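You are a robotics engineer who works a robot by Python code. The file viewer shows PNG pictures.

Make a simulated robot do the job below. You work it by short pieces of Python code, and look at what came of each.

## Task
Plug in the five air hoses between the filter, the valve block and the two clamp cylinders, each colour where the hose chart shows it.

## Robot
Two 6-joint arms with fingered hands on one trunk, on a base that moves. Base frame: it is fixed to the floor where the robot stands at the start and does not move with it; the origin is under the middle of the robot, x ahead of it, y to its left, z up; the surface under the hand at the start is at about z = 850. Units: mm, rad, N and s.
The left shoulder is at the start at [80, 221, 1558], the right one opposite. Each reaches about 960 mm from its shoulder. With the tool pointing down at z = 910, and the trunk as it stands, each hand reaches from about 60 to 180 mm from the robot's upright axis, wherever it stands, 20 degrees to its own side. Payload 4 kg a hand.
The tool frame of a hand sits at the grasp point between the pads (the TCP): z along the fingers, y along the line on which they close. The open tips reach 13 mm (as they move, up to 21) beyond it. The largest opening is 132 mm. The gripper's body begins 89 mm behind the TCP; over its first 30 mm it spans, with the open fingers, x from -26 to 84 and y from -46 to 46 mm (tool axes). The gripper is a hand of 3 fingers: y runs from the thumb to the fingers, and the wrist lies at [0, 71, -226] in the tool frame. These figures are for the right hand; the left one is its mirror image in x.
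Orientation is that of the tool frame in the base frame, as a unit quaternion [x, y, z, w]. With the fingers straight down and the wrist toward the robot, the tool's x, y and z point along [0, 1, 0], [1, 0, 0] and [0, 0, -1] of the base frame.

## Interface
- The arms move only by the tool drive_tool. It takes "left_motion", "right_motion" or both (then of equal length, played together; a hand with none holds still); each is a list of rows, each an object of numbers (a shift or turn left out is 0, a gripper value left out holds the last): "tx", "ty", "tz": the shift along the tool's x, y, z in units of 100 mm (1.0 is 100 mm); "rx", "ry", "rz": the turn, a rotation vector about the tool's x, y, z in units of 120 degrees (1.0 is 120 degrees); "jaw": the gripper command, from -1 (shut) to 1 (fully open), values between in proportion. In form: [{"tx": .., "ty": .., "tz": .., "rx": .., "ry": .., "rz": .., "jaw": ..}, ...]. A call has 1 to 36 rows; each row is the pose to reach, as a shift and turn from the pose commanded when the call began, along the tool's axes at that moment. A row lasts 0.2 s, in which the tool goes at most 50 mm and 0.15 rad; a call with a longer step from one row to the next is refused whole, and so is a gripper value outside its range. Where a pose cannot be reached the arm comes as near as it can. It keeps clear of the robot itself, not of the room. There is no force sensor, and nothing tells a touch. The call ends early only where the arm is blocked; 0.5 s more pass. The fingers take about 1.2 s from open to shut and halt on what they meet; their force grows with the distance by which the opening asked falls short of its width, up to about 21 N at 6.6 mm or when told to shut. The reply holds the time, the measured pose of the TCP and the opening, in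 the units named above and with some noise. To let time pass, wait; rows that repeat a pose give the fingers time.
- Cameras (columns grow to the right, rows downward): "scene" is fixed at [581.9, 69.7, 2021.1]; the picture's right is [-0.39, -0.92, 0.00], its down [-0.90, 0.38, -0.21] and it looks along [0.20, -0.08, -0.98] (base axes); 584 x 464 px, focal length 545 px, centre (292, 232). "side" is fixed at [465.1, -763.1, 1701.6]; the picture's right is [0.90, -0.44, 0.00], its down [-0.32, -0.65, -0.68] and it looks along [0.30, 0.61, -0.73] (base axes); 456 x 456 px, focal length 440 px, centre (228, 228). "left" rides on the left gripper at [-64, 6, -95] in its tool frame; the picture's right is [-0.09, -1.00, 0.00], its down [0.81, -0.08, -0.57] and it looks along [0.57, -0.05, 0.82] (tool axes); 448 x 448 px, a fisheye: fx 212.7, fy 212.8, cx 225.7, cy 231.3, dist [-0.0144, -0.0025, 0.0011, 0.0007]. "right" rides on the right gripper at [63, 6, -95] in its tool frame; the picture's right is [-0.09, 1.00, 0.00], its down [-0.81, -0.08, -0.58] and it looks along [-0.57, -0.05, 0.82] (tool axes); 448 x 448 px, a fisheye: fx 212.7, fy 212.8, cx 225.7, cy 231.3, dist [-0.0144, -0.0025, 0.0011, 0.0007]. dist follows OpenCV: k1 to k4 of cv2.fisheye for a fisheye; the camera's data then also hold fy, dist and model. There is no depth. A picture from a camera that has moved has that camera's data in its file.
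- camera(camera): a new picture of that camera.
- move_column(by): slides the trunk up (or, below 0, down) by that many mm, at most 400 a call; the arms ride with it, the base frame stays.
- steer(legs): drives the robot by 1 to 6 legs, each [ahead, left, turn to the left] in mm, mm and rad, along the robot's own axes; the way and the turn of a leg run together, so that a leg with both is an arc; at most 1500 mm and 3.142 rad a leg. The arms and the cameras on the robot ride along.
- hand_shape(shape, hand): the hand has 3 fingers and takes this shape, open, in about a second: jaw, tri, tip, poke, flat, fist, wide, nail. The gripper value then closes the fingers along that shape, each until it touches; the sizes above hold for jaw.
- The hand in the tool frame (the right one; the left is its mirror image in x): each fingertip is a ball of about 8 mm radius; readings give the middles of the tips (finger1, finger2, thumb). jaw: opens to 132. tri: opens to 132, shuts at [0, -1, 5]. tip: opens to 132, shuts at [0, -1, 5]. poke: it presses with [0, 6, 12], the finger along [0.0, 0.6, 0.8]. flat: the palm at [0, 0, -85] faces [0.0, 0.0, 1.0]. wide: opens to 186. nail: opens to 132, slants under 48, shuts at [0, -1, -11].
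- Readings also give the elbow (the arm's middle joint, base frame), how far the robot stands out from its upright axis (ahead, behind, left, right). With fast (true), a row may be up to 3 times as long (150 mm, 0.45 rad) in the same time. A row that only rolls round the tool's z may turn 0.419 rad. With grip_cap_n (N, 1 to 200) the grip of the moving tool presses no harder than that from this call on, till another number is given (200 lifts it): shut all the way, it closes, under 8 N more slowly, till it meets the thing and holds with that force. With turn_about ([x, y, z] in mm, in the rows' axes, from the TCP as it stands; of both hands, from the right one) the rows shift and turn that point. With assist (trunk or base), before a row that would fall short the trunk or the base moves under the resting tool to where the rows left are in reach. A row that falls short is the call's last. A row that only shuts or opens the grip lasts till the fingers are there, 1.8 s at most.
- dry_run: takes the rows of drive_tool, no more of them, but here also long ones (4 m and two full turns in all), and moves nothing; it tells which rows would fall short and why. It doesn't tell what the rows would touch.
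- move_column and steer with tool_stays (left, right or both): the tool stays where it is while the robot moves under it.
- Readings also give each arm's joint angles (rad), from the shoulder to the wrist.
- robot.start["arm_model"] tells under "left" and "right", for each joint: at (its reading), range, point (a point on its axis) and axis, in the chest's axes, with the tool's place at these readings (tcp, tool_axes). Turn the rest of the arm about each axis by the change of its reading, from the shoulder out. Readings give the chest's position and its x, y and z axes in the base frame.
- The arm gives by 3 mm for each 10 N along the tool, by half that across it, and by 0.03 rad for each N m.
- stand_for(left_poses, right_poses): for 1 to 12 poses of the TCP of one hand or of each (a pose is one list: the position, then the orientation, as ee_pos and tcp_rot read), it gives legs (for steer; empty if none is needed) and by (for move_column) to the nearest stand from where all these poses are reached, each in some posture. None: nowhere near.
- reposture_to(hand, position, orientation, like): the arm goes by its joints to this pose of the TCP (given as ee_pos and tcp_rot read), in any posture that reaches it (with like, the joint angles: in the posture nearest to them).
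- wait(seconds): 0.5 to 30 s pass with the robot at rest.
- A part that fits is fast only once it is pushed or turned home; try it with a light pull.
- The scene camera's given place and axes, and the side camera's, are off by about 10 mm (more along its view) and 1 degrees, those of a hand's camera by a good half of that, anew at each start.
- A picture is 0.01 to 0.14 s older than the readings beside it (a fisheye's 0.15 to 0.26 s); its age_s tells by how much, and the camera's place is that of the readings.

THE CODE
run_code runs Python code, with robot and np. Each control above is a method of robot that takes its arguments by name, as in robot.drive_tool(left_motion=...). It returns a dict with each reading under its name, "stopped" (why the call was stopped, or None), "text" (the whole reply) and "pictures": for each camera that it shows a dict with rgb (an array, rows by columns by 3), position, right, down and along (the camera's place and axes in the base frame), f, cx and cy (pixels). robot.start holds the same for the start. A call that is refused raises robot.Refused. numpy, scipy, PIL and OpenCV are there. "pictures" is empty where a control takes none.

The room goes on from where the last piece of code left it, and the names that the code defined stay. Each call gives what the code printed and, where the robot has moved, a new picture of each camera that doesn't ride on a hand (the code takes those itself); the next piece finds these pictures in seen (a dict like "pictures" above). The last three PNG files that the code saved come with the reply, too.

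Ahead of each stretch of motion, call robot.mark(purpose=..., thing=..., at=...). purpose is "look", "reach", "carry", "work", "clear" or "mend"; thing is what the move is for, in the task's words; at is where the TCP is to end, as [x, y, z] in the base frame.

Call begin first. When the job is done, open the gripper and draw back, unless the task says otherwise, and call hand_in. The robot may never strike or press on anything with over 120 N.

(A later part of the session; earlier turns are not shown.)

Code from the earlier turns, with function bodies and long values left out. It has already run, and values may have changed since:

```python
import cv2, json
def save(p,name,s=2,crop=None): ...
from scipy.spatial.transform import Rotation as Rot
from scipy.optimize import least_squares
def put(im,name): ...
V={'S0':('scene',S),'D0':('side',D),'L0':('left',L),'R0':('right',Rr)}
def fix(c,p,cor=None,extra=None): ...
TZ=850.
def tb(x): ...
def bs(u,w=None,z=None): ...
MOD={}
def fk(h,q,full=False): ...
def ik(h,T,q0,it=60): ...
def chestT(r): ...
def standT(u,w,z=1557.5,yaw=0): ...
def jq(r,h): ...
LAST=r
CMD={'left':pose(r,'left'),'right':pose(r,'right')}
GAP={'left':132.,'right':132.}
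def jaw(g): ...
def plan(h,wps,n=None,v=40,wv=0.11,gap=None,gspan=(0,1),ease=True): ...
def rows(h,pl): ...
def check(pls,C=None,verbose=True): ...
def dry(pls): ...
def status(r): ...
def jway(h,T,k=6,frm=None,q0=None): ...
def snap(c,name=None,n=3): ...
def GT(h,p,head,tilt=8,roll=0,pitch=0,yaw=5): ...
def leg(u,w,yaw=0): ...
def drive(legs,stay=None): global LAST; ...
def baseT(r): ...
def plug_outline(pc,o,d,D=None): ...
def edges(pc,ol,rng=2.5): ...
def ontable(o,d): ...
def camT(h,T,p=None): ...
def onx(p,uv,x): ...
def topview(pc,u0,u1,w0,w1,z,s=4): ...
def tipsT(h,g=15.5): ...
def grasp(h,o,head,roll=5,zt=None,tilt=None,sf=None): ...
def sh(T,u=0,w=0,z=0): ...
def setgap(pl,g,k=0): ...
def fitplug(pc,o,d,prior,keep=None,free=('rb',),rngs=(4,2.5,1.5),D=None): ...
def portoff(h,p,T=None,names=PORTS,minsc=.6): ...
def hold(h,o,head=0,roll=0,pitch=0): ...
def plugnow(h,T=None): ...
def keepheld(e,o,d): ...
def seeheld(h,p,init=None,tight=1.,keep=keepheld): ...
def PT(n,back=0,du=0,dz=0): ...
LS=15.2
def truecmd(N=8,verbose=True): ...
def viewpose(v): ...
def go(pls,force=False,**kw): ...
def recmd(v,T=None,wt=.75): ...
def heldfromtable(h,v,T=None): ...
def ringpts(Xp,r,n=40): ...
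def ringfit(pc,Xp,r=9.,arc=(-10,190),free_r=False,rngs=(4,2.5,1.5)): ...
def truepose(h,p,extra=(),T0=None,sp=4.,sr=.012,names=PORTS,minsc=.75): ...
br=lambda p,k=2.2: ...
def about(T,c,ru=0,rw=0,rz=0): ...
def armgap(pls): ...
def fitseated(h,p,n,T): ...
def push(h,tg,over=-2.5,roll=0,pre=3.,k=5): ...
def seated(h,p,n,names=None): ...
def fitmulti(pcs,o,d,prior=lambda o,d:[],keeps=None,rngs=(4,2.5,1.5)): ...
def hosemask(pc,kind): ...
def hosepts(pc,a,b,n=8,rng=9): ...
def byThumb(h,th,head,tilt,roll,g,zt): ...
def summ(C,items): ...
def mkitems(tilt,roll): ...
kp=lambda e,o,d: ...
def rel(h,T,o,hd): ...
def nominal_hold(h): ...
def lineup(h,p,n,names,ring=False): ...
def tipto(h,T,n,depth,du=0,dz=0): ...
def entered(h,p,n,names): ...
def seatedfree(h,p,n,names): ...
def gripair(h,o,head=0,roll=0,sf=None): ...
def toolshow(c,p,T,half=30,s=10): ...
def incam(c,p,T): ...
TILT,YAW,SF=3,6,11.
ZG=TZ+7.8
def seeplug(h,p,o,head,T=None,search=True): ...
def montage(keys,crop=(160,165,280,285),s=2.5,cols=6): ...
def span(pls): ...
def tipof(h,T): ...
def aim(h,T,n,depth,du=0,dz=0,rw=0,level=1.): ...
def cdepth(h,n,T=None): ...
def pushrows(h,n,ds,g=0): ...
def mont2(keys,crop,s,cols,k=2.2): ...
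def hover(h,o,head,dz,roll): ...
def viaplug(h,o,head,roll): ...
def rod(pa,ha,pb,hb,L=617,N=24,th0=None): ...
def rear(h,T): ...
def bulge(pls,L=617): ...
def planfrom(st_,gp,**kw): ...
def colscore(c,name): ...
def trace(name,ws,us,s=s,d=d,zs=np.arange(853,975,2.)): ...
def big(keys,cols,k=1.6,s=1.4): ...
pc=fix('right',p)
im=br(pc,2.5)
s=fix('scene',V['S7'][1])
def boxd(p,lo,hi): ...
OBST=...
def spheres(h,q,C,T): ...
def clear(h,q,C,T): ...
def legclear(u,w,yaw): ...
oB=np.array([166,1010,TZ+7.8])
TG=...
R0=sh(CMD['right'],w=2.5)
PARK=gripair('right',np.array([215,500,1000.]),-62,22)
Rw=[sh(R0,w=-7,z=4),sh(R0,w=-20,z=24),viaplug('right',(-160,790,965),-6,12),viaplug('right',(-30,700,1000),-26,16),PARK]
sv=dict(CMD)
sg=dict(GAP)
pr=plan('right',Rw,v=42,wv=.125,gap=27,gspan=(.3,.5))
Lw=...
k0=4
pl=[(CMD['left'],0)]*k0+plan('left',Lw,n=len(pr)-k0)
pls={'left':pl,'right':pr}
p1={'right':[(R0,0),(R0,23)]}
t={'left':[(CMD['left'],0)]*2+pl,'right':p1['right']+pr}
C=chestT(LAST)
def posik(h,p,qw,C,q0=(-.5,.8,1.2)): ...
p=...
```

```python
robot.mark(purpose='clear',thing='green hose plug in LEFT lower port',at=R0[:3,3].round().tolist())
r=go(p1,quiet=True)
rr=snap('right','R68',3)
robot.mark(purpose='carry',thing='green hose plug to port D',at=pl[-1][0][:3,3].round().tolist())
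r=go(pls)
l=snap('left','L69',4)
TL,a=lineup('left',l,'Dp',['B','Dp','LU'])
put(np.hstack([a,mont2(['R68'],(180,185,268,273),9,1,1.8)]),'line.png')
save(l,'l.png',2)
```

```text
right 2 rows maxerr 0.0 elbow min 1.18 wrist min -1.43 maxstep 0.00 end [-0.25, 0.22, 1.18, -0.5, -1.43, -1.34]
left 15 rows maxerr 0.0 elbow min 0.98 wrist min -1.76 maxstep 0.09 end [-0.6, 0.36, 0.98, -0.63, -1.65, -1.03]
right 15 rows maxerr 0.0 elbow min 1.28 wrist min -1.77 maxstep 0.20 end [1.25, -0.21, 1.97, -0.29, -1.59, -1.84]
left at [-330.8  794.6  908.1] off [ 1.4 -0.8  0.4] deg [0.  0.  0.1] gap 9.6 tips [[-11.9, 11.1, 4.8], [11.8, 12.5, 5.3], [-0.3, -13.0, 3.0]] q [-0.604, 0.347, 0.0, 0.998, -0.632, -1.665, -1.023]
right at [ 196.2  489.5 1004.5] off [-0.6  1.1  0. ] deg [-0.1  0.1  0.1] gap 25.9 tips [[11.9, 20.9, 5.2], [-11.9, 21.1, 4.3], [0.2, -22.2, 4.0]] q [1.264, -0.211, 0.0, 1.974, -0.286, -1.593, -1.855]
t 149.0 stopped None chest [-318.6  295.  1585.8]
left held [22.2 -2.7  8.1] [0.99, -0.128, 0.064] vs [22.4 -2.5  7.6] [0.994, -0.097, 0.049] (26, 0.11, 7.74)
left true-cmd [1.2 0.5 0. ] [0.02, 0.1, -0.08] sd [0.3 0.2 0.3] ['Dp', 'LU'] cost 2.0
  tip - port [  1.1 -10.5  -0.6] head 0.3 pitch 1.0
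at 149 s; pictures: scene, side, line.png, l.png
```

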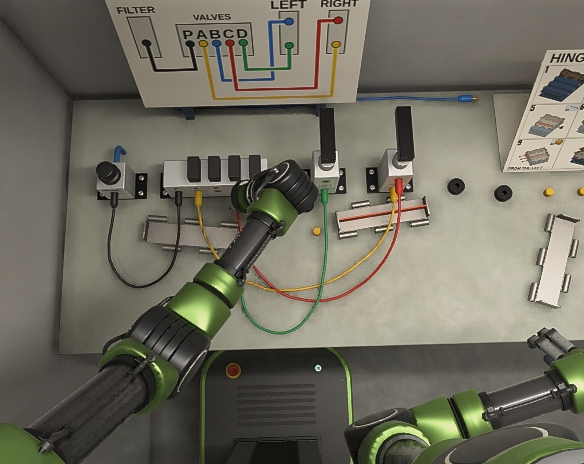

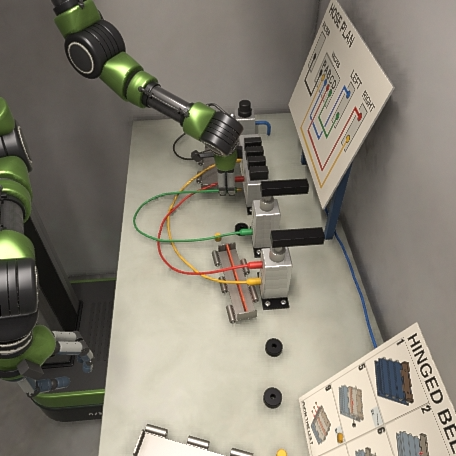

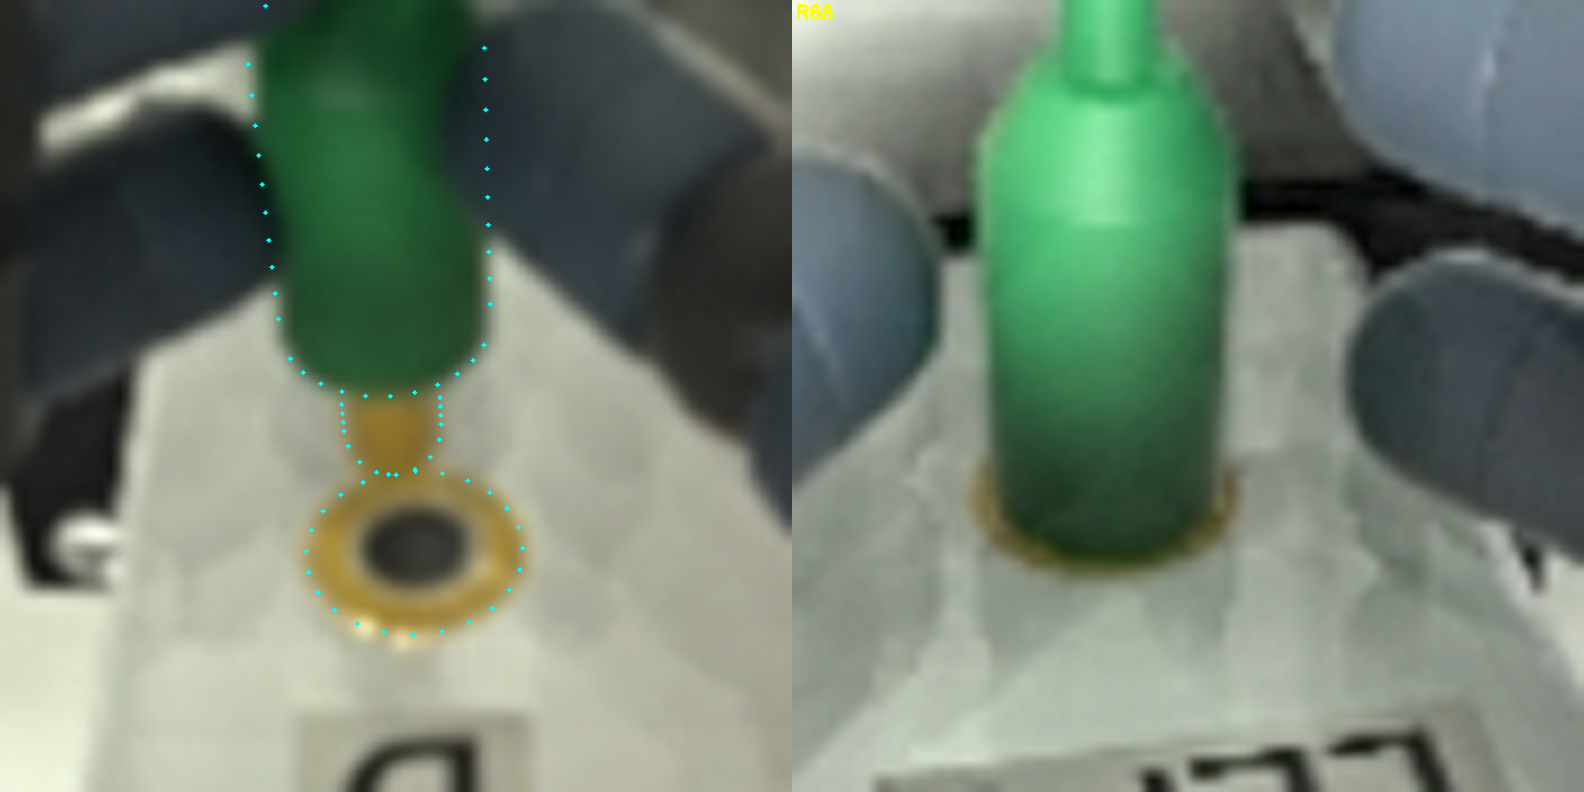

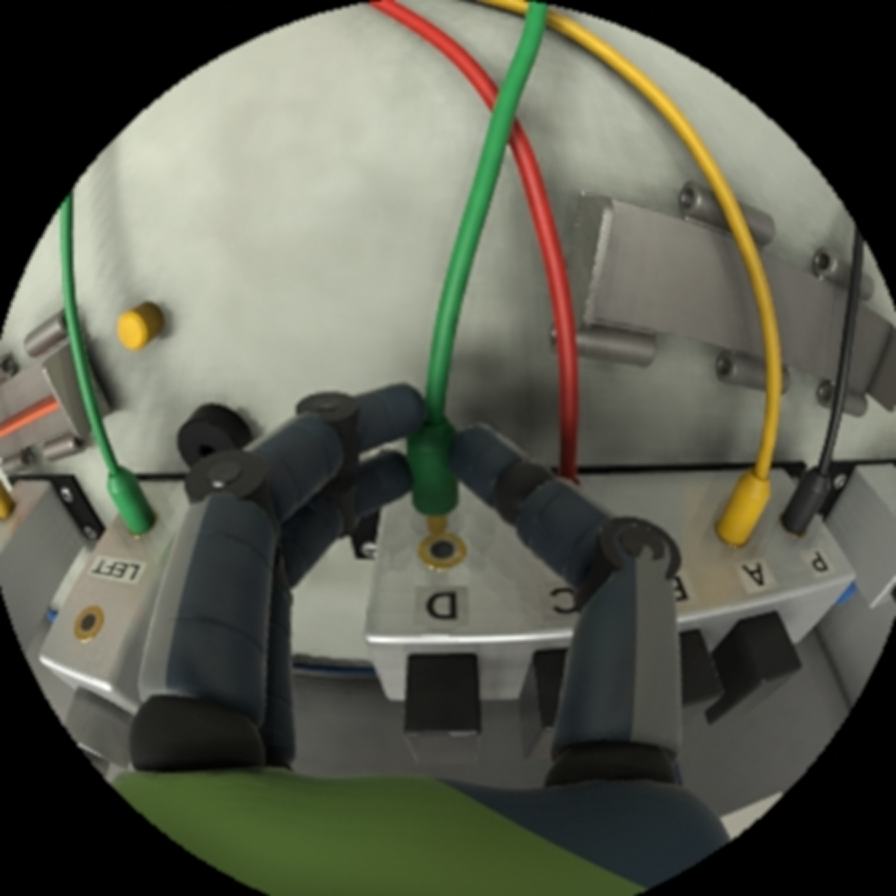

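```python
CL=aim('left',TL,'Dp',4,du=.4,dz=-.3,level=.6)
robot.mark(purpose='work',thing='green hose plug into port D',at=sh(CL,w=10)[:3,3].round().tolist())
r=go({'left':[(sh(CL,w=-9.5),0),(sh(CL,w=-6),0),(sh(CL,w=-3),0),(CL,0)]})
l=snap('left','L70',4)
TL2,a=entered('left',l,'Dp',['B','Dp','LU'])
put(a,'line.png')
```

```text
left 4 rows maxerr 0.0 elbow min 0.92 wrist min -1.64 maxstep 0.02 end [-0.58, 0.39, 0.92, -0.64, -1.62, -1.02]
left at [-332.7  809.8  906.6] off [ 0.4 -0.  -1. ] deg [-0.1 -0.  -0.2] gap 9.6 tips [[-11.9, 11.1, 4.8], [11.8, 12.5, 5.3], [-0.3, -13.0, 3.0]] q [-0.588, 0.382, 0.0, 0.942, -0.642, -1.63, -1.026]
right at [ 196.1  489.6 1004.5] off [-0.6  1.2  0. ] deg [-0.2  0.1  0.2] gap 25.9 tips [[11.9, 20.9, 5.2], [-11.9, 21.1, 4.3], [0.2, -22.2, 4.0]] q [1.262, -0.211, 0.0, 1.974, -0.288, -1.593, -1.855]
t 150.2 stopped None chest [-318.5  294.9 1585.8]
left true-cmd [ 0.7 -1.  -0.5] [-0.07, 0.15, -0.29] sd [0.4 0.2 0.4] ['Dp', 'LU'] cost 1.1
  commanded depth 3.5; tip - port (as held before) [ 0.   2.5 -0.9] finger gaps [40.4 17.1 25.9]
at 150 s; pictures: scene, side, line.png
```

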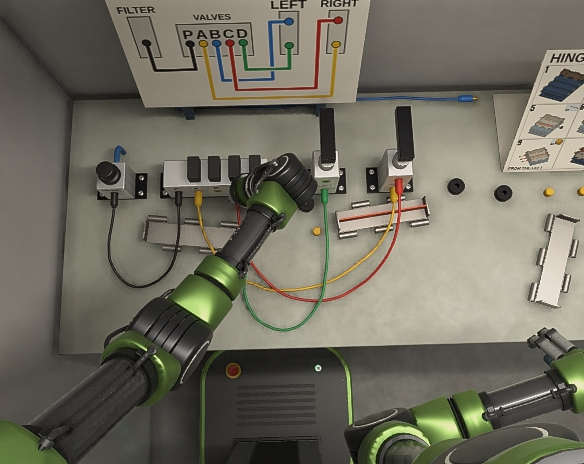

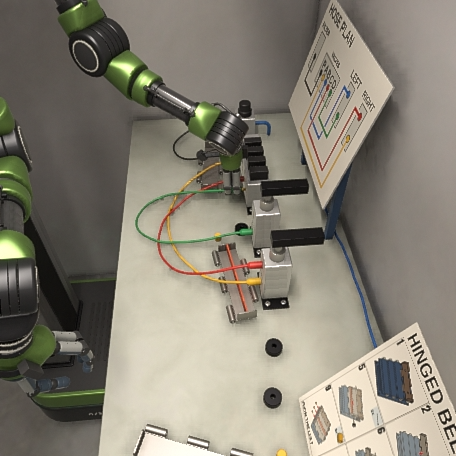

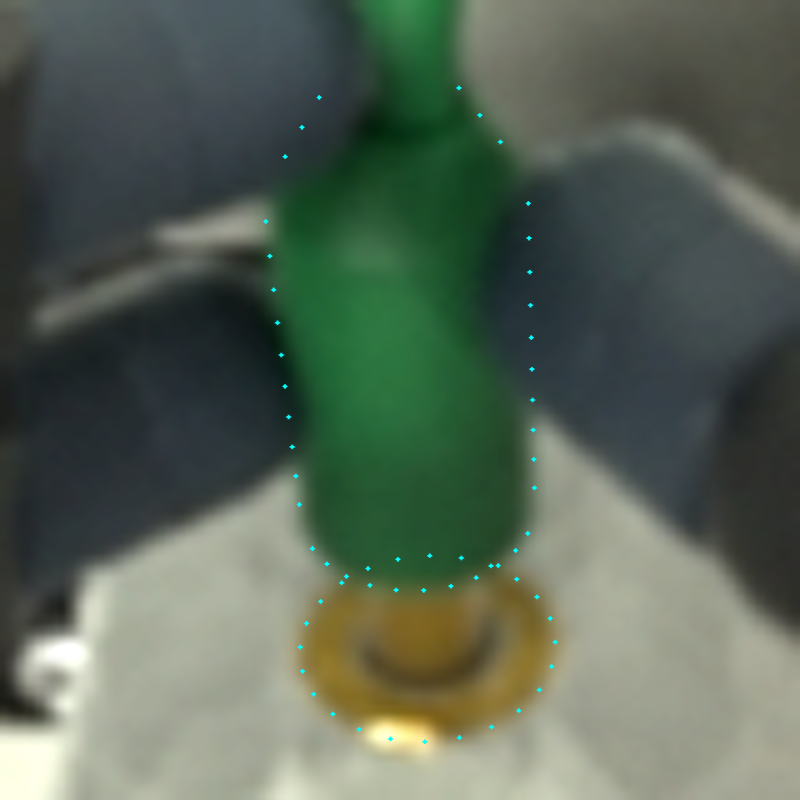

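```python
pl=[(sh(T,z=dz),g) for (T,g),dz in zip(pushrows('left','Dp',[5,8,11.5,15,18.5,21.5,23.5]),[1,1,1,1.1,1.2,1.4,1.5])]
r=go({'left':pl})
l=snap('left','L71',4)
TL2,a=entered('left',l,'Dp',['B','Dp','LU'])
put(a,'line.png')
```

```text
left 7 rows maxerr 0.0 elbow min 0.82 wrist min -1.62 maxstep 0.02 end [-0.56, 0.46, 0.82, -0.65, -1.58, -1.02]
left at [-333.   820.9  907.9] off [ 0.1 -9.  -1.2] deg [-0.9  0.1 -0.3] gap 10.1 tips [[-11.9, 11.1, 4.8], [12.1, 13.5, 5.7], [0.1, -11.9, 2.1]] q [-0.569, 0.436, 0.0, 0.855, -0.642, -1.602, -1.031]
right at [ 197.7  487.9 1003.9] off [ 0.9 -0.5 -0.6] deg [-0.2  0.1  0.2] gap 25.9 tips [[11.9, 20.9, 5.2], [-11.9, 21.1, 4.3], [0.2, -22.2, 4.0]] q [1.26, -0.211, 0.0, 1.974, -0.288, -1.593, -1.854]
t 151.8 stopped None chest [-317.9  292.  1586.6]
left true-cmd [ 0.  -8.8 -1.5] [-0.86, 0.25, -0.56] sd [0.2 0.2 0.2] ['Dp', 'B', 'LU'] cost 3.5
  commanded depth 23.5; tip - port (as held before) [-0.5 14.5 -0.9] finger gaps [28.4  4.9 13.5]
at 152 s; pictures: scene, side, line.png
```

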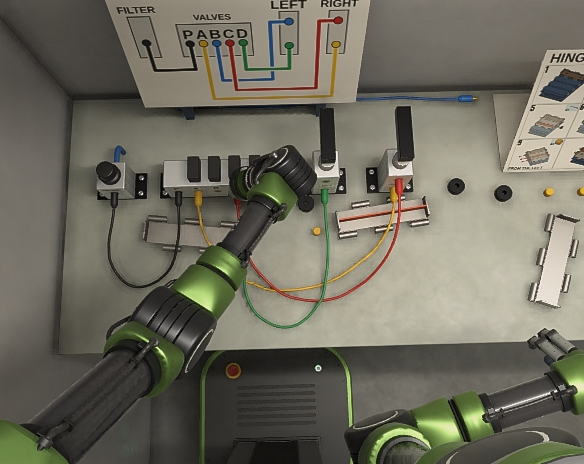

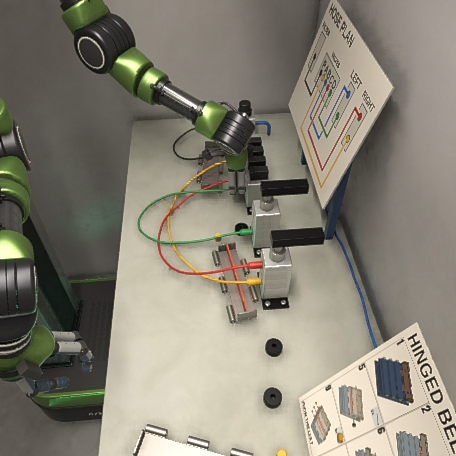

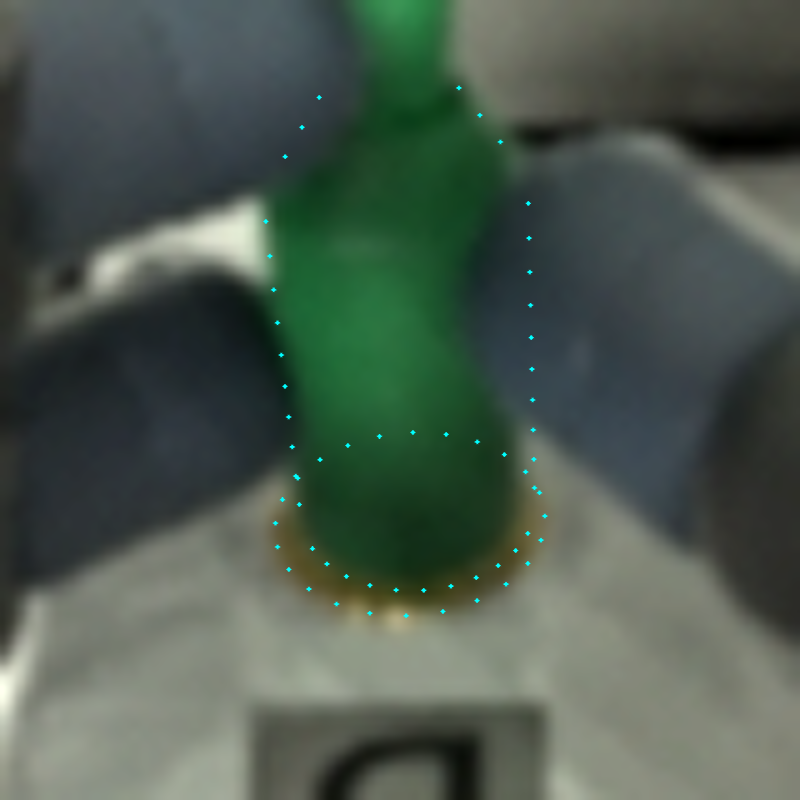

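```python
pl=[(sh(T,z=dz),g) for (T,g),dz in zip(pushrows('left','Dp',[19,14.5,11.5]),[-.3,-.7,-.7])]
r=go({'left':pl})
l=snap('left','L72',4)
TL2,a=entered('left',l,'Dp',['B','Dp','LU'])
put(a,'line.png')
C=chestT(LAST)
for p in[(125,650,1590),(60,650,1450),(-100,640,1250)]:
    q,T,e=posik('left',p,[-.6,-.85,-1.8],C);print(p,q.round(2).tolist(),round(e,1),plugnow('left',T)[1:],'tool z',tb(T[:3,2]).round(2))
    print(robot.dry_run(left_motion=rows('left',[(T_,0) for T_ in jway('left',T,6)]))['text'][:300])
```

```text
left 3 rows maxerr 0.0 elbow min 0.83 wrist min -1.60 maxstep 0.02 end [-0.57, 0.43, 0.87, -0.64, -1.6, -1.02]
left at [-332.1  820.   908.5] off [1.  2.2 0.1] deg [-0.1  0.1 -0.1] gap 9.7 tips [[-11.9, 11.1, 4.8], [11.7, 12.6, 5.8], [-0.9, -12.7, 2.9]] q [-0.578, 0.41, 0.0, 0.902, -0.646, -1.613, -1.025]
right at [ 196.8  489.  1004.5] off [0.1 0.6 0. ] deg [-0.2  0.1  0.2] gap 25.9 tips [[11.9, 20.9, 5.2], [-11.9, 21.1, 4.3], [0.2, -22.2, 4.0]] q [1.264, -0.211, 0.0, 1.976, -0.286, -1.593, -1.855]
t 152.9 stopped None chest [-317.9  297.5 1587.1]
left true-cmd [ 0.6  3.8 -0.7] [-0.06, 0.14, -0.38] sd [0.2 0.2 0.2] ['Dp', 'B', 'LU'] cost 3.0
  commanded depth 11.5; tip - port (as held before) [-0.1 15.3 -0.3] finger gaps [27.7  4.5 13.8]
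(125, 650, 1590) [-1.21, 0.69, 1.88, -0.6, -0.85, -1.8] 0.0 (-141.5, -61.8) tool z [ 1.   0.2 -0.2]
every row is in reach
left fingertips at the last pose, as now bent (base frame): [[555.0, -358.0, 1573.0], [541.0, -360.0, 1592.0], [568.0, -362.0, 1595.0]]
(60, 650, 1450) [-1.17, 0.37, 2.05, -0.6, -0.85, -1.8] 0.0 (-125.9, -58.1) tool z [ 0.9  0.2 -0.3]
every row is in reach
left fingertips at the last pose, as now bent (base frame): [[579.0, -295.0, 1433.0], [565.0, -300.0, 1452.0], [592.0, -302.0, 1455.0]]
(-100, 640, 1250) [-1.07, -0.13, 2.24, -0.6, -0.85, -1.8] 0.0 (-102.3, -46.4) tool z [ 0.8  0.3 -0.6]
every row is in reach
left fingertips at the last pose, as now bent (base frame): [[628.0, -138.0, 1234.0], [615.0, -150.0, 1250.0], [642.0, -149.0, 1252.0]]
at 153 s; pictures: scene, side, line.png
```

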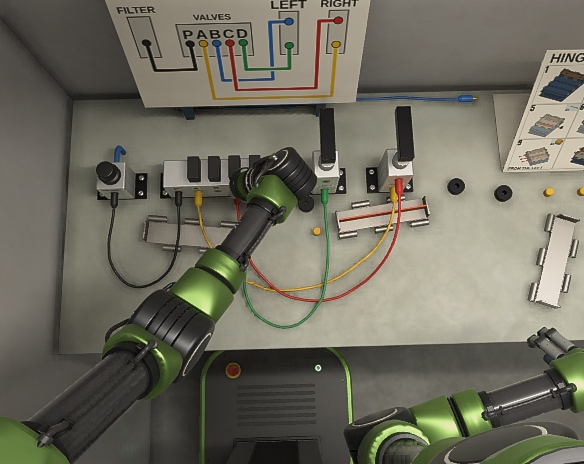

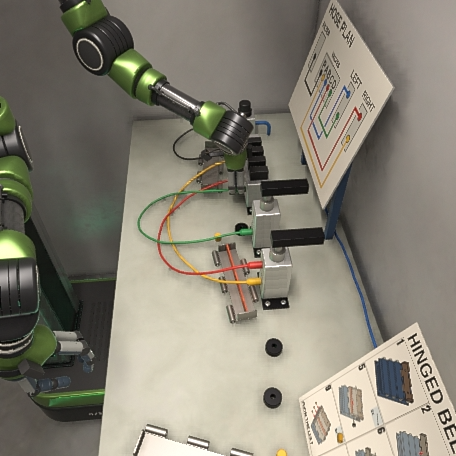

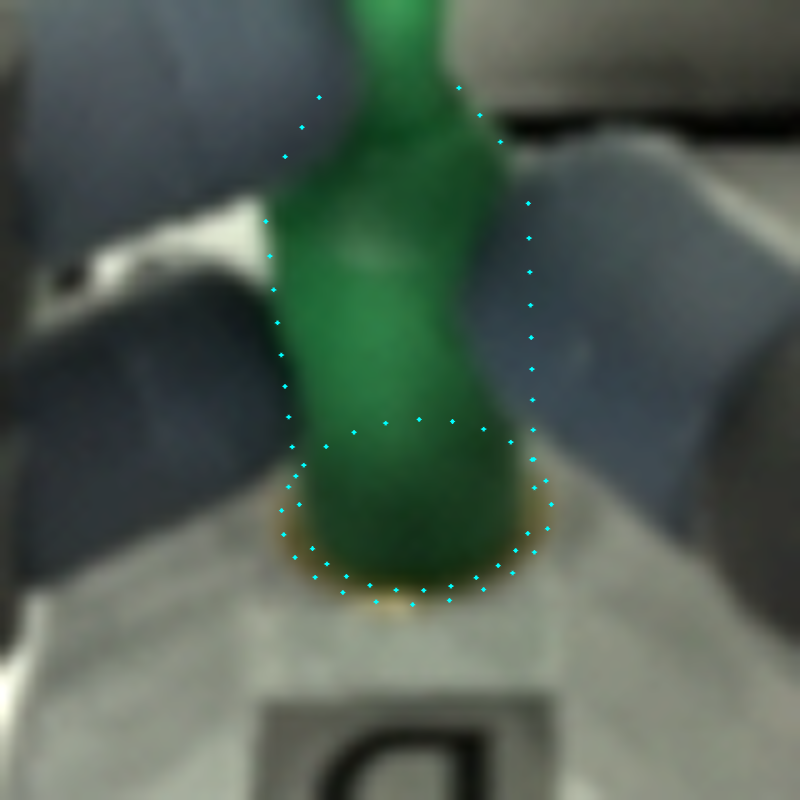

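```python
L0=sh(CMD['left'],w=2.8)
UP=GT('left',(-375,790,1115),-42,3,2,-14,6)
Lw=[sh(L0,w=-1,z=12),sh(L0,u=-2,w=-12,z=40),GT('left',(-352,792,1010),-16,3,1,-5,6),UP]
sv=dict(CMD);sg=dict(GAP);CMD['left']=L0;GAP['left']=22
pl=plan('left',Lw,v=42,wv=.125,gap=132,gspan=(.3,1))
CMD.update(sv);GAP.update(sg)
p1={'left':[(L0,0),(L0,22)]};t={'left':p1['left']+pl};check(t);dry(t)
def pathclear(h,pl,C=None,q=None):
    C=chestT(LAST) if C is None else C;q=jq(LAST,h) if q is None else q;o=[]
    for T,g in pl:
        q,e=ik(h,np.linalg.inv(C)@T,q);o.append(clear(h,q,C,T))
    return o,q
o,qU=pathclear('left',pl);print(o)
for T,g in pl: print(tb(T[:3,3]),round(g))
C0=chestT(LAST);lg=leg(-180,370,np.radians(-40));print(lg)
for f in np.linspace(0,1,9):
    th=lg[2]*f;Vm=np.eye(2) if abs(th)<1e-6 else np.array([[np.sin(th),-(1-np.cos(th))],[1-np.cos(th),np.sin(th)]])/th
    D=np.eye(4);D[:3,:3]=Rot.from_euler('z',th).as_matrix();D[:2,3]=Vm@np.array(lg[:2])*f
    B0=baseT(LAST);M=B0@D@np.linalg.inv(B0);b=tb((B0@D)[:3,3])
    print(b.round(),'leg',legclear(b[0],b[1],th),'L',tb((M@UP)[:3,3]).round(),clear('left',qU,M@C0,M@UP),'R',tb((M@CMD['right'])[:3,3]).round())
Cb=M@C0;Cb[2,3]-=120;Tb=M@UP;Tb[2,3]-=120
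HOV=sh(grasp('left',np.array([166,992,TZ+7.8]),-90,0,zt=ZG,sf=10),z=35)
sv=dict(CMD);CMD['left']=Tb;pl2=plan('left',[sh(HOV,u=-15,w=-60,z=30),HOV],v=40);CMD.update(sv)
check({'left':pl2},Cb);print(pathclear('left',pl2,Cb,qU))
for T in TG: print(ik('left',np.linalg.inv(Cb)@T,qU))
```

```text
left 11 rows maxerr 0.0 elbow min 0.88 wrist min -1.77 maxstep 0.24 end [-0.46, -0.01, 2.04, -0.54, -1.5, -1.95]
every row is in reach
left fingertips at the last pose, as now bent (base frame): [[859.0, 63.0, 1107.0], [866.0, 41.0, 1113.0], [884.0, 61.0, 1112.0]]
[(41, 'palm', 'valve'), (81, 'palm', 'valve'), (107, 'palm', 'valve'), (129, 'palm', 'valve'), (155, 'palm', 'valve'), (177, 'palm', 'chart1'), (178, 'upper', 'lwall'), (176, 'upper', 'lwall'), (175, 'upper', 'lwall')]
[-333.1  818.2  926.5] 22
[-338.3  803.8  963.9] 22
[-345.4  796.3  987.9] 27
[-351.6  792.1 1008.6] 45
[-358.2  789.6 1035.4] 62
[-364.3  787.9 1061.8] 80
[-369.9  787.8 1088. ] 97
[-373.6  789.1 1107.3] 115
[-375.  790. 1115.] 132
[123.5122349987632, -104.63668643667313, -0.6941228192285069]
[-318.  292.    0.] leg 214 L [-375.  790. 1115.] (175, 'upper', 'lwall') R [ 197.  488. 1004.]
[-304.  306.    0.] leg 191 L [-318.  808. 1115.] (176, 'palm', 'chart1') R [ 226.  458. 1004.]
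[-289.  320.    0.] leg 169 L [-259.  821. 1115.] (161, 'palm', 'clampL') R [ 252.  425. 1004.]
[-273.  332.    0.] leg 149 L [-200.  828. 1115.] (142, 'palm', 'clampL') R [ 275.  390. 1004.]
[-256.  343.    0.] leg 131 L [-140.  831. 1115.] (138, 'palm', 'clampL') R [ 295.  353. 1004.]
[-238.  352.    0.] leg 116 L [ -80.  828. 1115.] (135, 'cam', 'clampL') R [ 312.  314. 1004.]
[-219.  360.    0.] leg 104 L [ -21.  820. 1115.] (139, 'palm', 'clampR') R [ 325.  274. 1004.]
[-200.  366.    0.] leg 97 L [  38.  808. 1115.] (137, 'cam', 'clampR') R [ 335.  234. 1004.]
[-180.  370.    0.] leg 92 L [  95.  790. 1115.] (143, 'cam', 'clampR') R [ 341.  192. 1004.]
left 8 rows maxerr 0.0 elbow min 1.12 wrist min -1.49 maxstep 0.15 end [-0.18, 0.48, 1.12, -0.5, -1.09, -2.22]
([(51, 'cam', 'clampR'), (34, 'cam', 'clampR'), (39, 'cam', 'clampR'), (51, 'cam', 'clampR'), (56, 'palm', 'card2'), (43, 'palm', 'card2'), (37, 'palm', 'card2'), (35, 'palm', 'card2')], array([-0.2,  0.5,  1.1, -0.5, -1.1, -2.2]))
(array([-0.2,  0.5,  0.9, -0.5, -1. , -2.2]), np.float64(0.0009990819458203595))
(array([-0.1,  0.5,  0.9, -0.3, -0.9, -2.6]), np.float64(0.0009200606891097631))
(array([-0.2,  0.5,  1.1, -0.5, -1.1, -2.3]), np.float64(0.019536866692486204))
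at 153 s; pictures: scene, side
```

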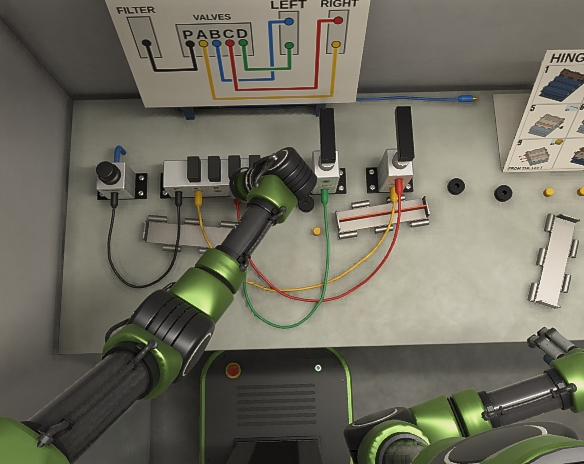

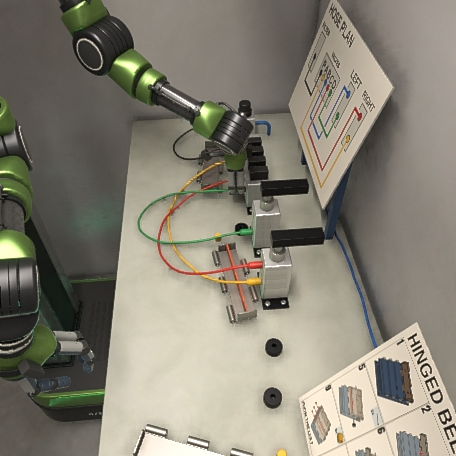

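```python
robot.mark(purpose='clear',thing='green hose plug in port D',at=UP[:3,3].round().tolist())
r=go(p1,quiet=True)
l=snap('left','L73',3)
r=go({'left':pl})
robot.mark(purpose='reach',thing='blue hose plug',at=bs(95,790,1115).round().tolist())
r=drive([leg(-180,370,np.radians(-40))])
CMD.update(truecmd())
l2=snap('left','L74',3)
put(np.hstack([mont2(['L73'],(178,185,268,275),10,1,1.8)[:896],cv2.resize(l2['rgb'],None,fx=2,fy=2,interpolation=cv2.INTER_CUBIC)]),'l.png')
print(r['trunk travel left (down, up)'])
```

```text
left 2 rows maxerr 0.0 elbow min 0.88 wrist min -1.60 maxstep 0.00 end [-0.57, 0.42, 0.88, -0.64, -1.6, -1.02]
left 9 rows maxerr 0.0 elbow min 0.98 wrist min -1.77 maxstep 0.25 end [-0.46, -0.0, 2.03, -0.54, -1.5, -1.95]
left at [-375.5  792.4 1115.1] off [-0.5  2.4  0.1] deg [-0.1  0.2 -0.2] gap 128.4 tips [[-12.4, 72.7, 5.4], [12.0, 73.2, 5.0], [0.7, -74.2, 4.0]] q [-0.466, -0.007, 0.0, 2.04, -0.545, -1.499, -1.948]
right at [ 196.3  489.7 1004.4] off [-0.4  1.3 -0.1] deg [-0.1  0.1  0.3] gap 25.9 tips [[11.9, 20.9, 5.2], [-11.9, 21.1, 4.3], [0.2, -22.2, 4.0]] q [1.26, -0.211, 0.0, 1.974, -0.288, -1.593, -1.854]
t 156.6 stopped None chest [-319.7  294.6 1586.7]
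left at [  96.6  792.2 1114.9] off [ 1.1 -0.1 -0.1] deg [ 0.1  0.1 -0.2] gap 131.2 tips [[-12.0, 73.6, 5.3], [11.4, 74.0, 4.9], [-0.2, -74.7, 4.4]] q [-0.468, -0.005, 0.0, 2.04, -0.546, -1.501, -1.946]
right at [ 344.   195.1 1004.8] off [-1.4 -1.   0.3] deg [-0.1  0.3  0.2] gap 25.9 tips [[11.9, 20.9, 5.2], [-11.9, 21.1, 4.3], [0.2, -22.2, 4.0]] q [1.26, -0.211, 0.0, 1.974, -0.288, -1.593, -1.854]
t 159.4 stopped None chest [-176.6  374.5 1587. ]
base [-180.3  370.     0. ] yaw -39.94
left cmd diff [-0.68, 0.69, -0.59] [-0.08, -0.22, -0.14] rms 0.27 tips [[-12.1, 74.2, 5.0], [11.8, 74.1, 4.9], [-0.1, -75.0, 4.1]]
right cmd diff [-2.09, 0.1, 0.31] [0.18, -0.02, 0.22] rms 0.24 tips [[12.1, 21.0, 4.9], [-12.2, 20.8, 5.0], [-0.2, -22.1, 4.0]]
[-839.0, 1.0]
at 159 s; pictures: scene, side, l.png
```

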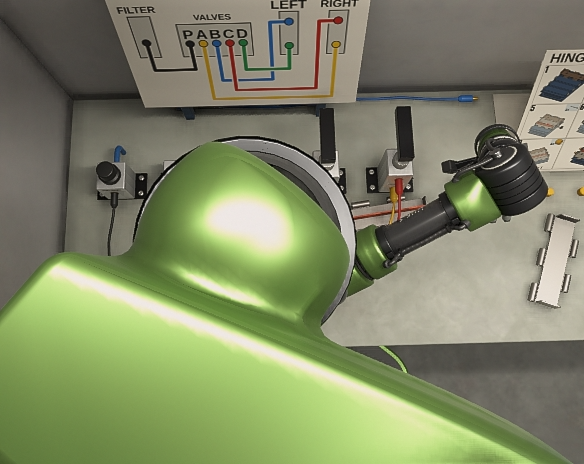

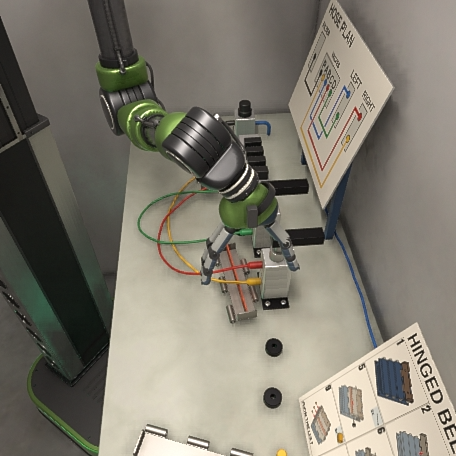

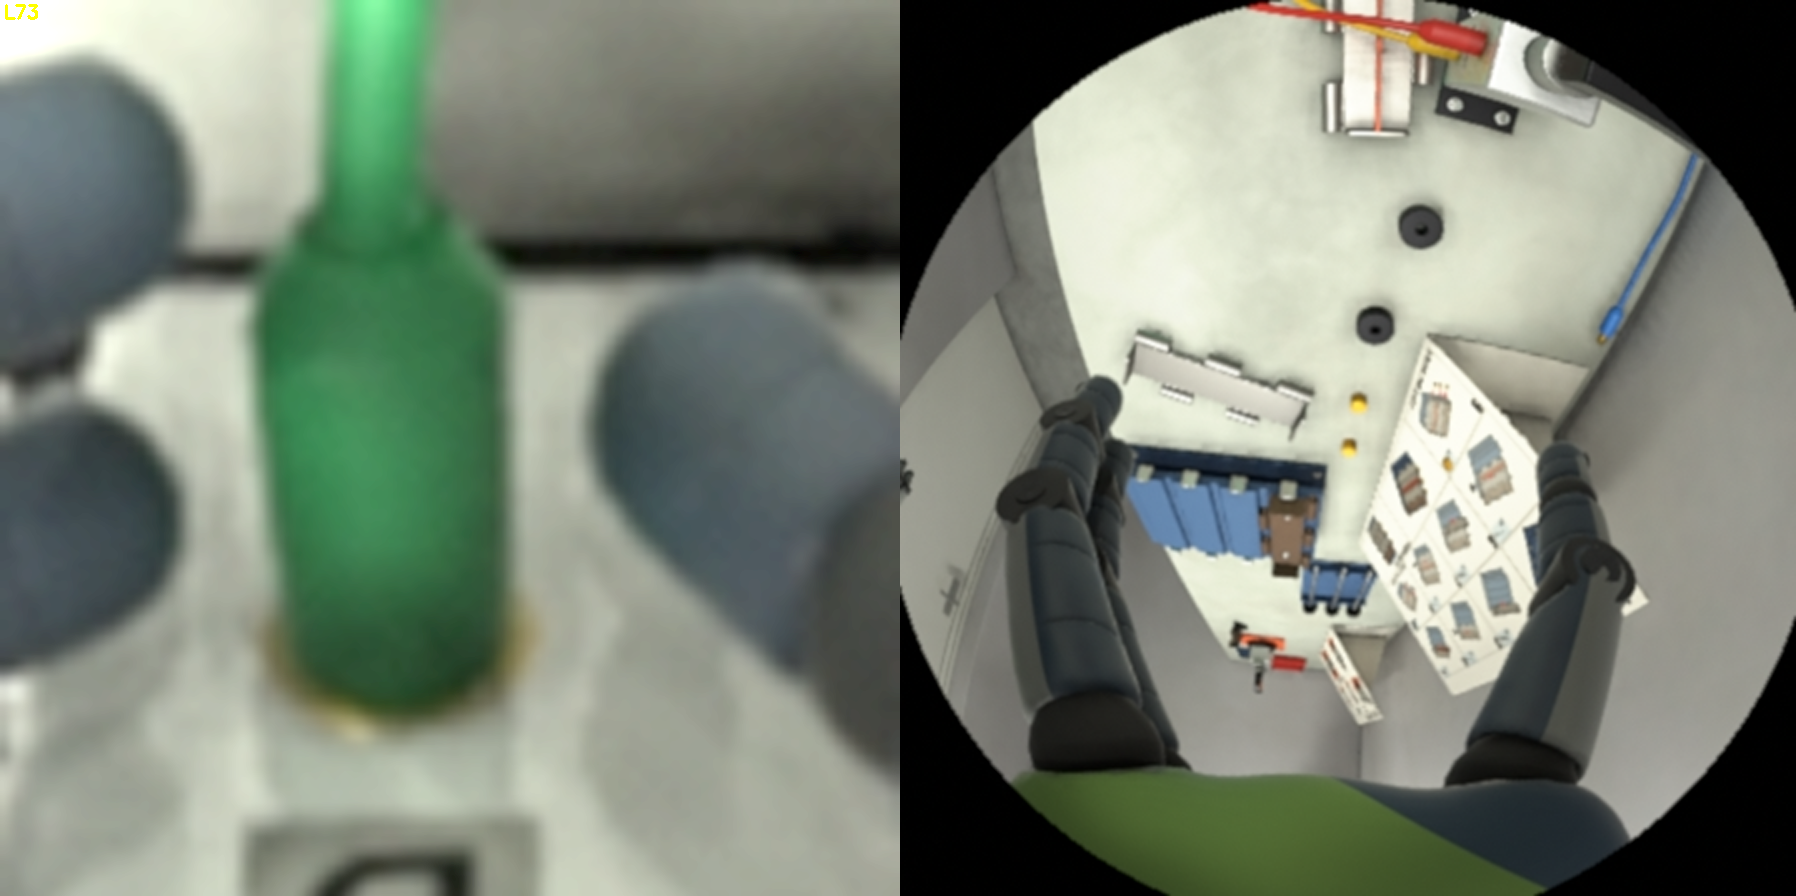

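```python
def column(by,stay=None):
    global LAST
    z0=LAST['chest position'][2]
    r=robot.move_column(by=float(by),**({'tool_stays':stay} if stay else {}));LAST=r
    for h in CMD:
        if stay not in(h,'both'): CMD[h][2,3]+=r['chest position'][2]-z0
    CMD.update(truecmd(verbose=False));status(r);return r
robot.mark(purpose='reach',thing='blue hose plug',at=HOV[:3,3].round().tolist())
r=column(-120)
pl2=plan('left',[sh(HOV,u=-12,w=-70,z=38),HOV],v=38)
print(pathclear('left',pl2)[0])
r=go({'left':pl2})
l=snap('left','L75',6)
save(br(l,1.4),'l.png',2)
oB,hB,a=seeplug('left',l,np.array([166,1064,TZ+7.8]),-90.5);rel('left',CMD['left'],oB,hB)
put(a,'line.png')
put(np.clip(topview(camT('left',CMD['left'],l),60,260,980,1140,TZ,5)*1.5,0,255).astype(np.uint8),'top.png')
```

```text
left at [ 95.3 793.4 994.3] off [ 0.6  0.5 -0.1] deg [-0.1 -0.1 -0. ] gap 131.2 tips [[-12.0, 73.6, 5.3], [11.4, 74.0, 4.9], [-0.2, -74.7, 4.4]] q [-0.468, -0.005, 0.0, 2.04, -0.546, -1.501, -1.946]
right at [345.4 195.2 884.4] off [ 2.1 -1.1 -0.4] deg [ 0.  -0.   0.1] gap 25.9 tips [[11.9, 20.9, 5.2], [-11.9, 21.1, 4.3], [0.2, -22.2, 4.0]] q [1.258, -0.211, 0.0, 1.972, -0.288, -1.592, -1.852]
t 161.6 stopped None chest [-177.5  374.5 1466.5]
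[(50, 'cam', 'clampR'), (37, 'cam', 'clampR'), (45, 'cam', 'clampR'), (57, 'cam', 'clampR'), (51, 'palm', 'card2'), (40, 'palm', 'card2'), (36, 'palm', 'card2'), (35, 'palm', 'card2')]
left 8 rows maxerr 0.0 elbow min 1.11 wrist min -1.49 maxstep 0.14 end [-0.19, 0.48, 1.11, -0.5, -1.09, -2.22]
left at [145.1 990.7 898.6] off [-0.3 -1.4 -0.8] deg [-0.1 -0.  -0.2] gap 131.2 tips [[-12.0, 73.6, 5.3], [11.4, 74.0, 4.9], [-0.2, -74.7, 4.4]] q [-0.195, 0.463, 0.0, 1.152, -0.497, -1.098, -2.231]
right at [345.5 194.7 884.7] off [ 2.2 -1.6 -0.1] deg [ 0.  -0.  -0.1] gap 25.9 tips [[11.9, 20.9, 5.2], [-11.9, 21.1, 4.3], [0.2, -22.2, 4.0]] q [1.264, -0.211, 0.0, 1.974, -0.286, -1.593, -1.855]
t 163.6 stopped None chest [-177.5  375.1 1466.5]
left plug [ 168.3 1065.9  858.9] head -89.9 (44, 0.12, 7.78)
  tips s [42.6 19.4 15. ] left [-145.7 -148.6    0.5] up [34.2 35.8 36.5]
at 164 s; pictures: scene, side, l.png, line.png, top.png
```

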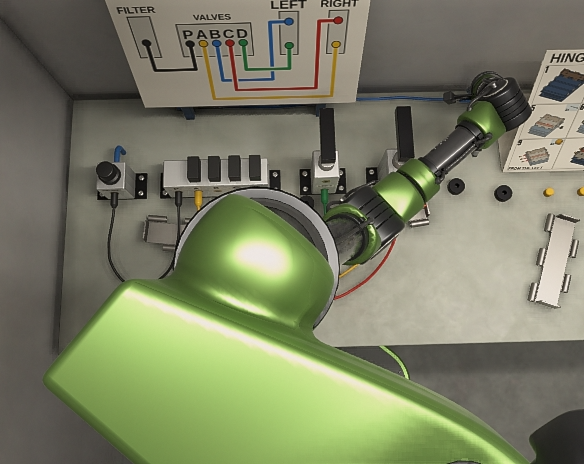

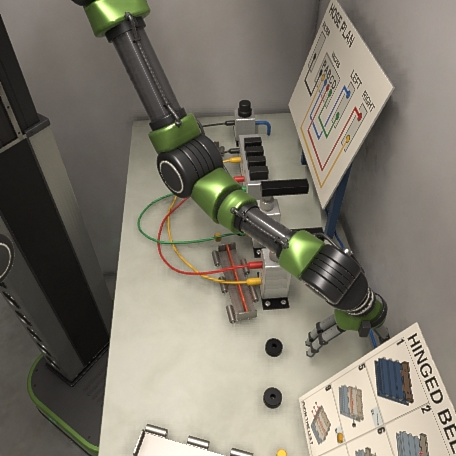

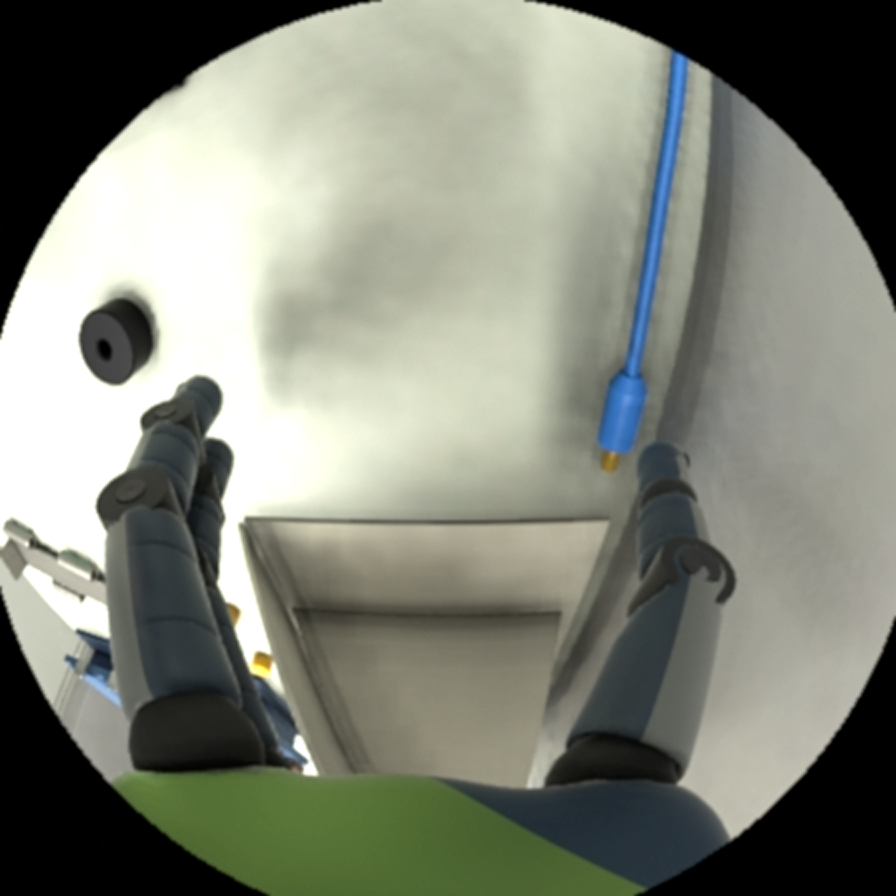

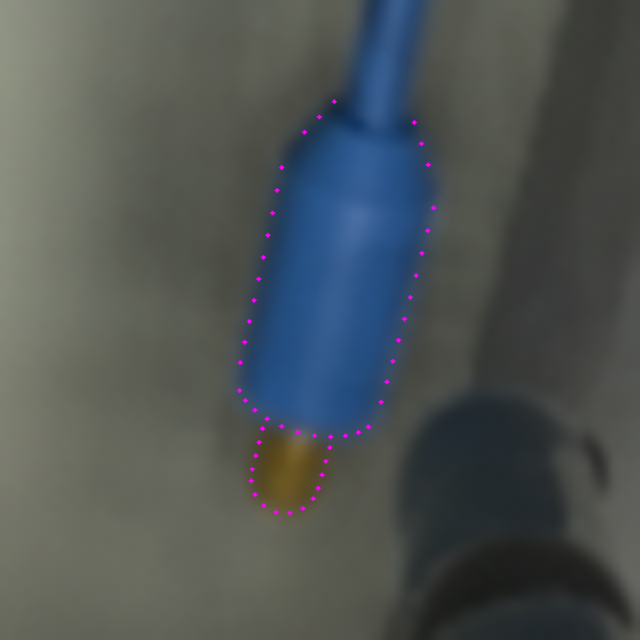

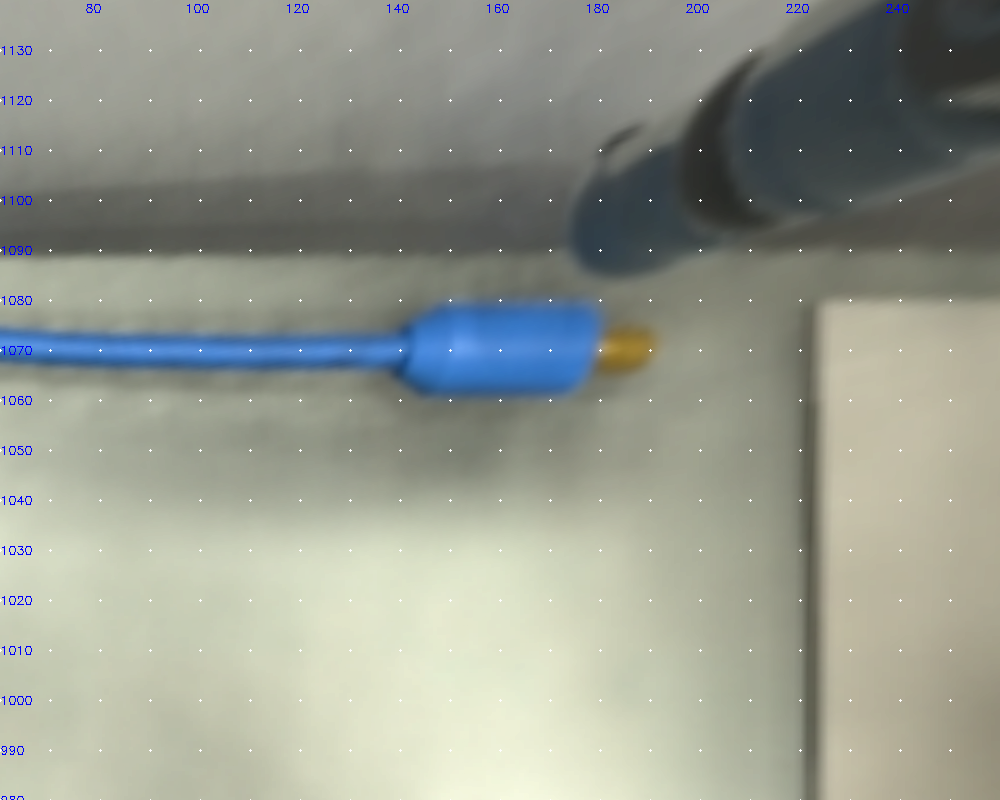

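```python
T=GT('left',(0,0,0),-90,TILT,1,0,YAW);th=np.array([-.1,-75,4.1])
T[:3,3]=bs(oB[0]-21,oB[1]+19,TZ+9.5)-T[:3,:3]@th
print(tb(np.array([[-12.1,74.2,5],[11.8,74.1,4.9],th])@T[:3,:3].T+T[:3,3]),'knuckle',tb(T[:3,:3]@[0,-84,-45]+T[:3,3]))
pl=plan('left',[sh(T,w=-2,z=19),T],v=11)
print(pathclear('left',pl)[0])
r=go({'left':pl})
l=snap('left','L76',6)
save(br(l,1.4),'l.png',2)
oB,hB,a=seeplug('left',l,oB,hB);rel('left',CMD['left'],oB,hB)
put(a,'line.png')
```

```text
[[ 119.9  937.8  860.6]
 [ 143.6  935.4  862. ]
 [ 147.3 1084.9  860.4]] knuckle [ 145.8 1094.7  909.3]
[(36, 'fore', 'clampR'), (32, 'fore', 'clampR'), (28, 'fore', 'clampR'), (24, 'fore', 'clampR'), (21, 'fore', 'clampR'), (20, 'fore', 'clampR')]
left 6 rows maxerr 0.0 elbow min 0.93 wrist min -1.08 maxstep 0.04 end [-0.16, 0.53, 0.93, -0.51, -0.96, -2.19]
left at [ 138.4 1010.1  865. ] off [-1.  -0.3 -0.4] deg [-0.1  0.1 -0. ] gap 131.2 tips [[-12.0, 73.6, 5.3], [11.4, 74.0, 4.9], [-0.2, -74.7, 4.4]] q [-0.157, 0.518, 0.0, 0.967, -0.501, -0.976, -2.203]
right at [345.6 194.7 884.6] off [ 2.3 -1.5 -0.2] deg [ 0.  -0.  -0.1] gap 25.9 tips [[11.9, 20.9, 5.2], [-11.9, 21.1, 4.3], [0.2, -22.2, 4.0]] q [1.264, -0.211, 0.0, 1.974, -0.286, -1.593, -1.855]
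t 165.1 stopped None chest [-177.5  375.1 1466.5]
left plug [ 166.5 1061.3  858.9] head -89.6 (43, 0.12, 7.57)
  tips s [47.3 24.2 19.2] left [-122.6 -125.5   23.5] up [1.4 3.1 1.2]
at 165 s; pictures: scene, side, l.png, line.png
```

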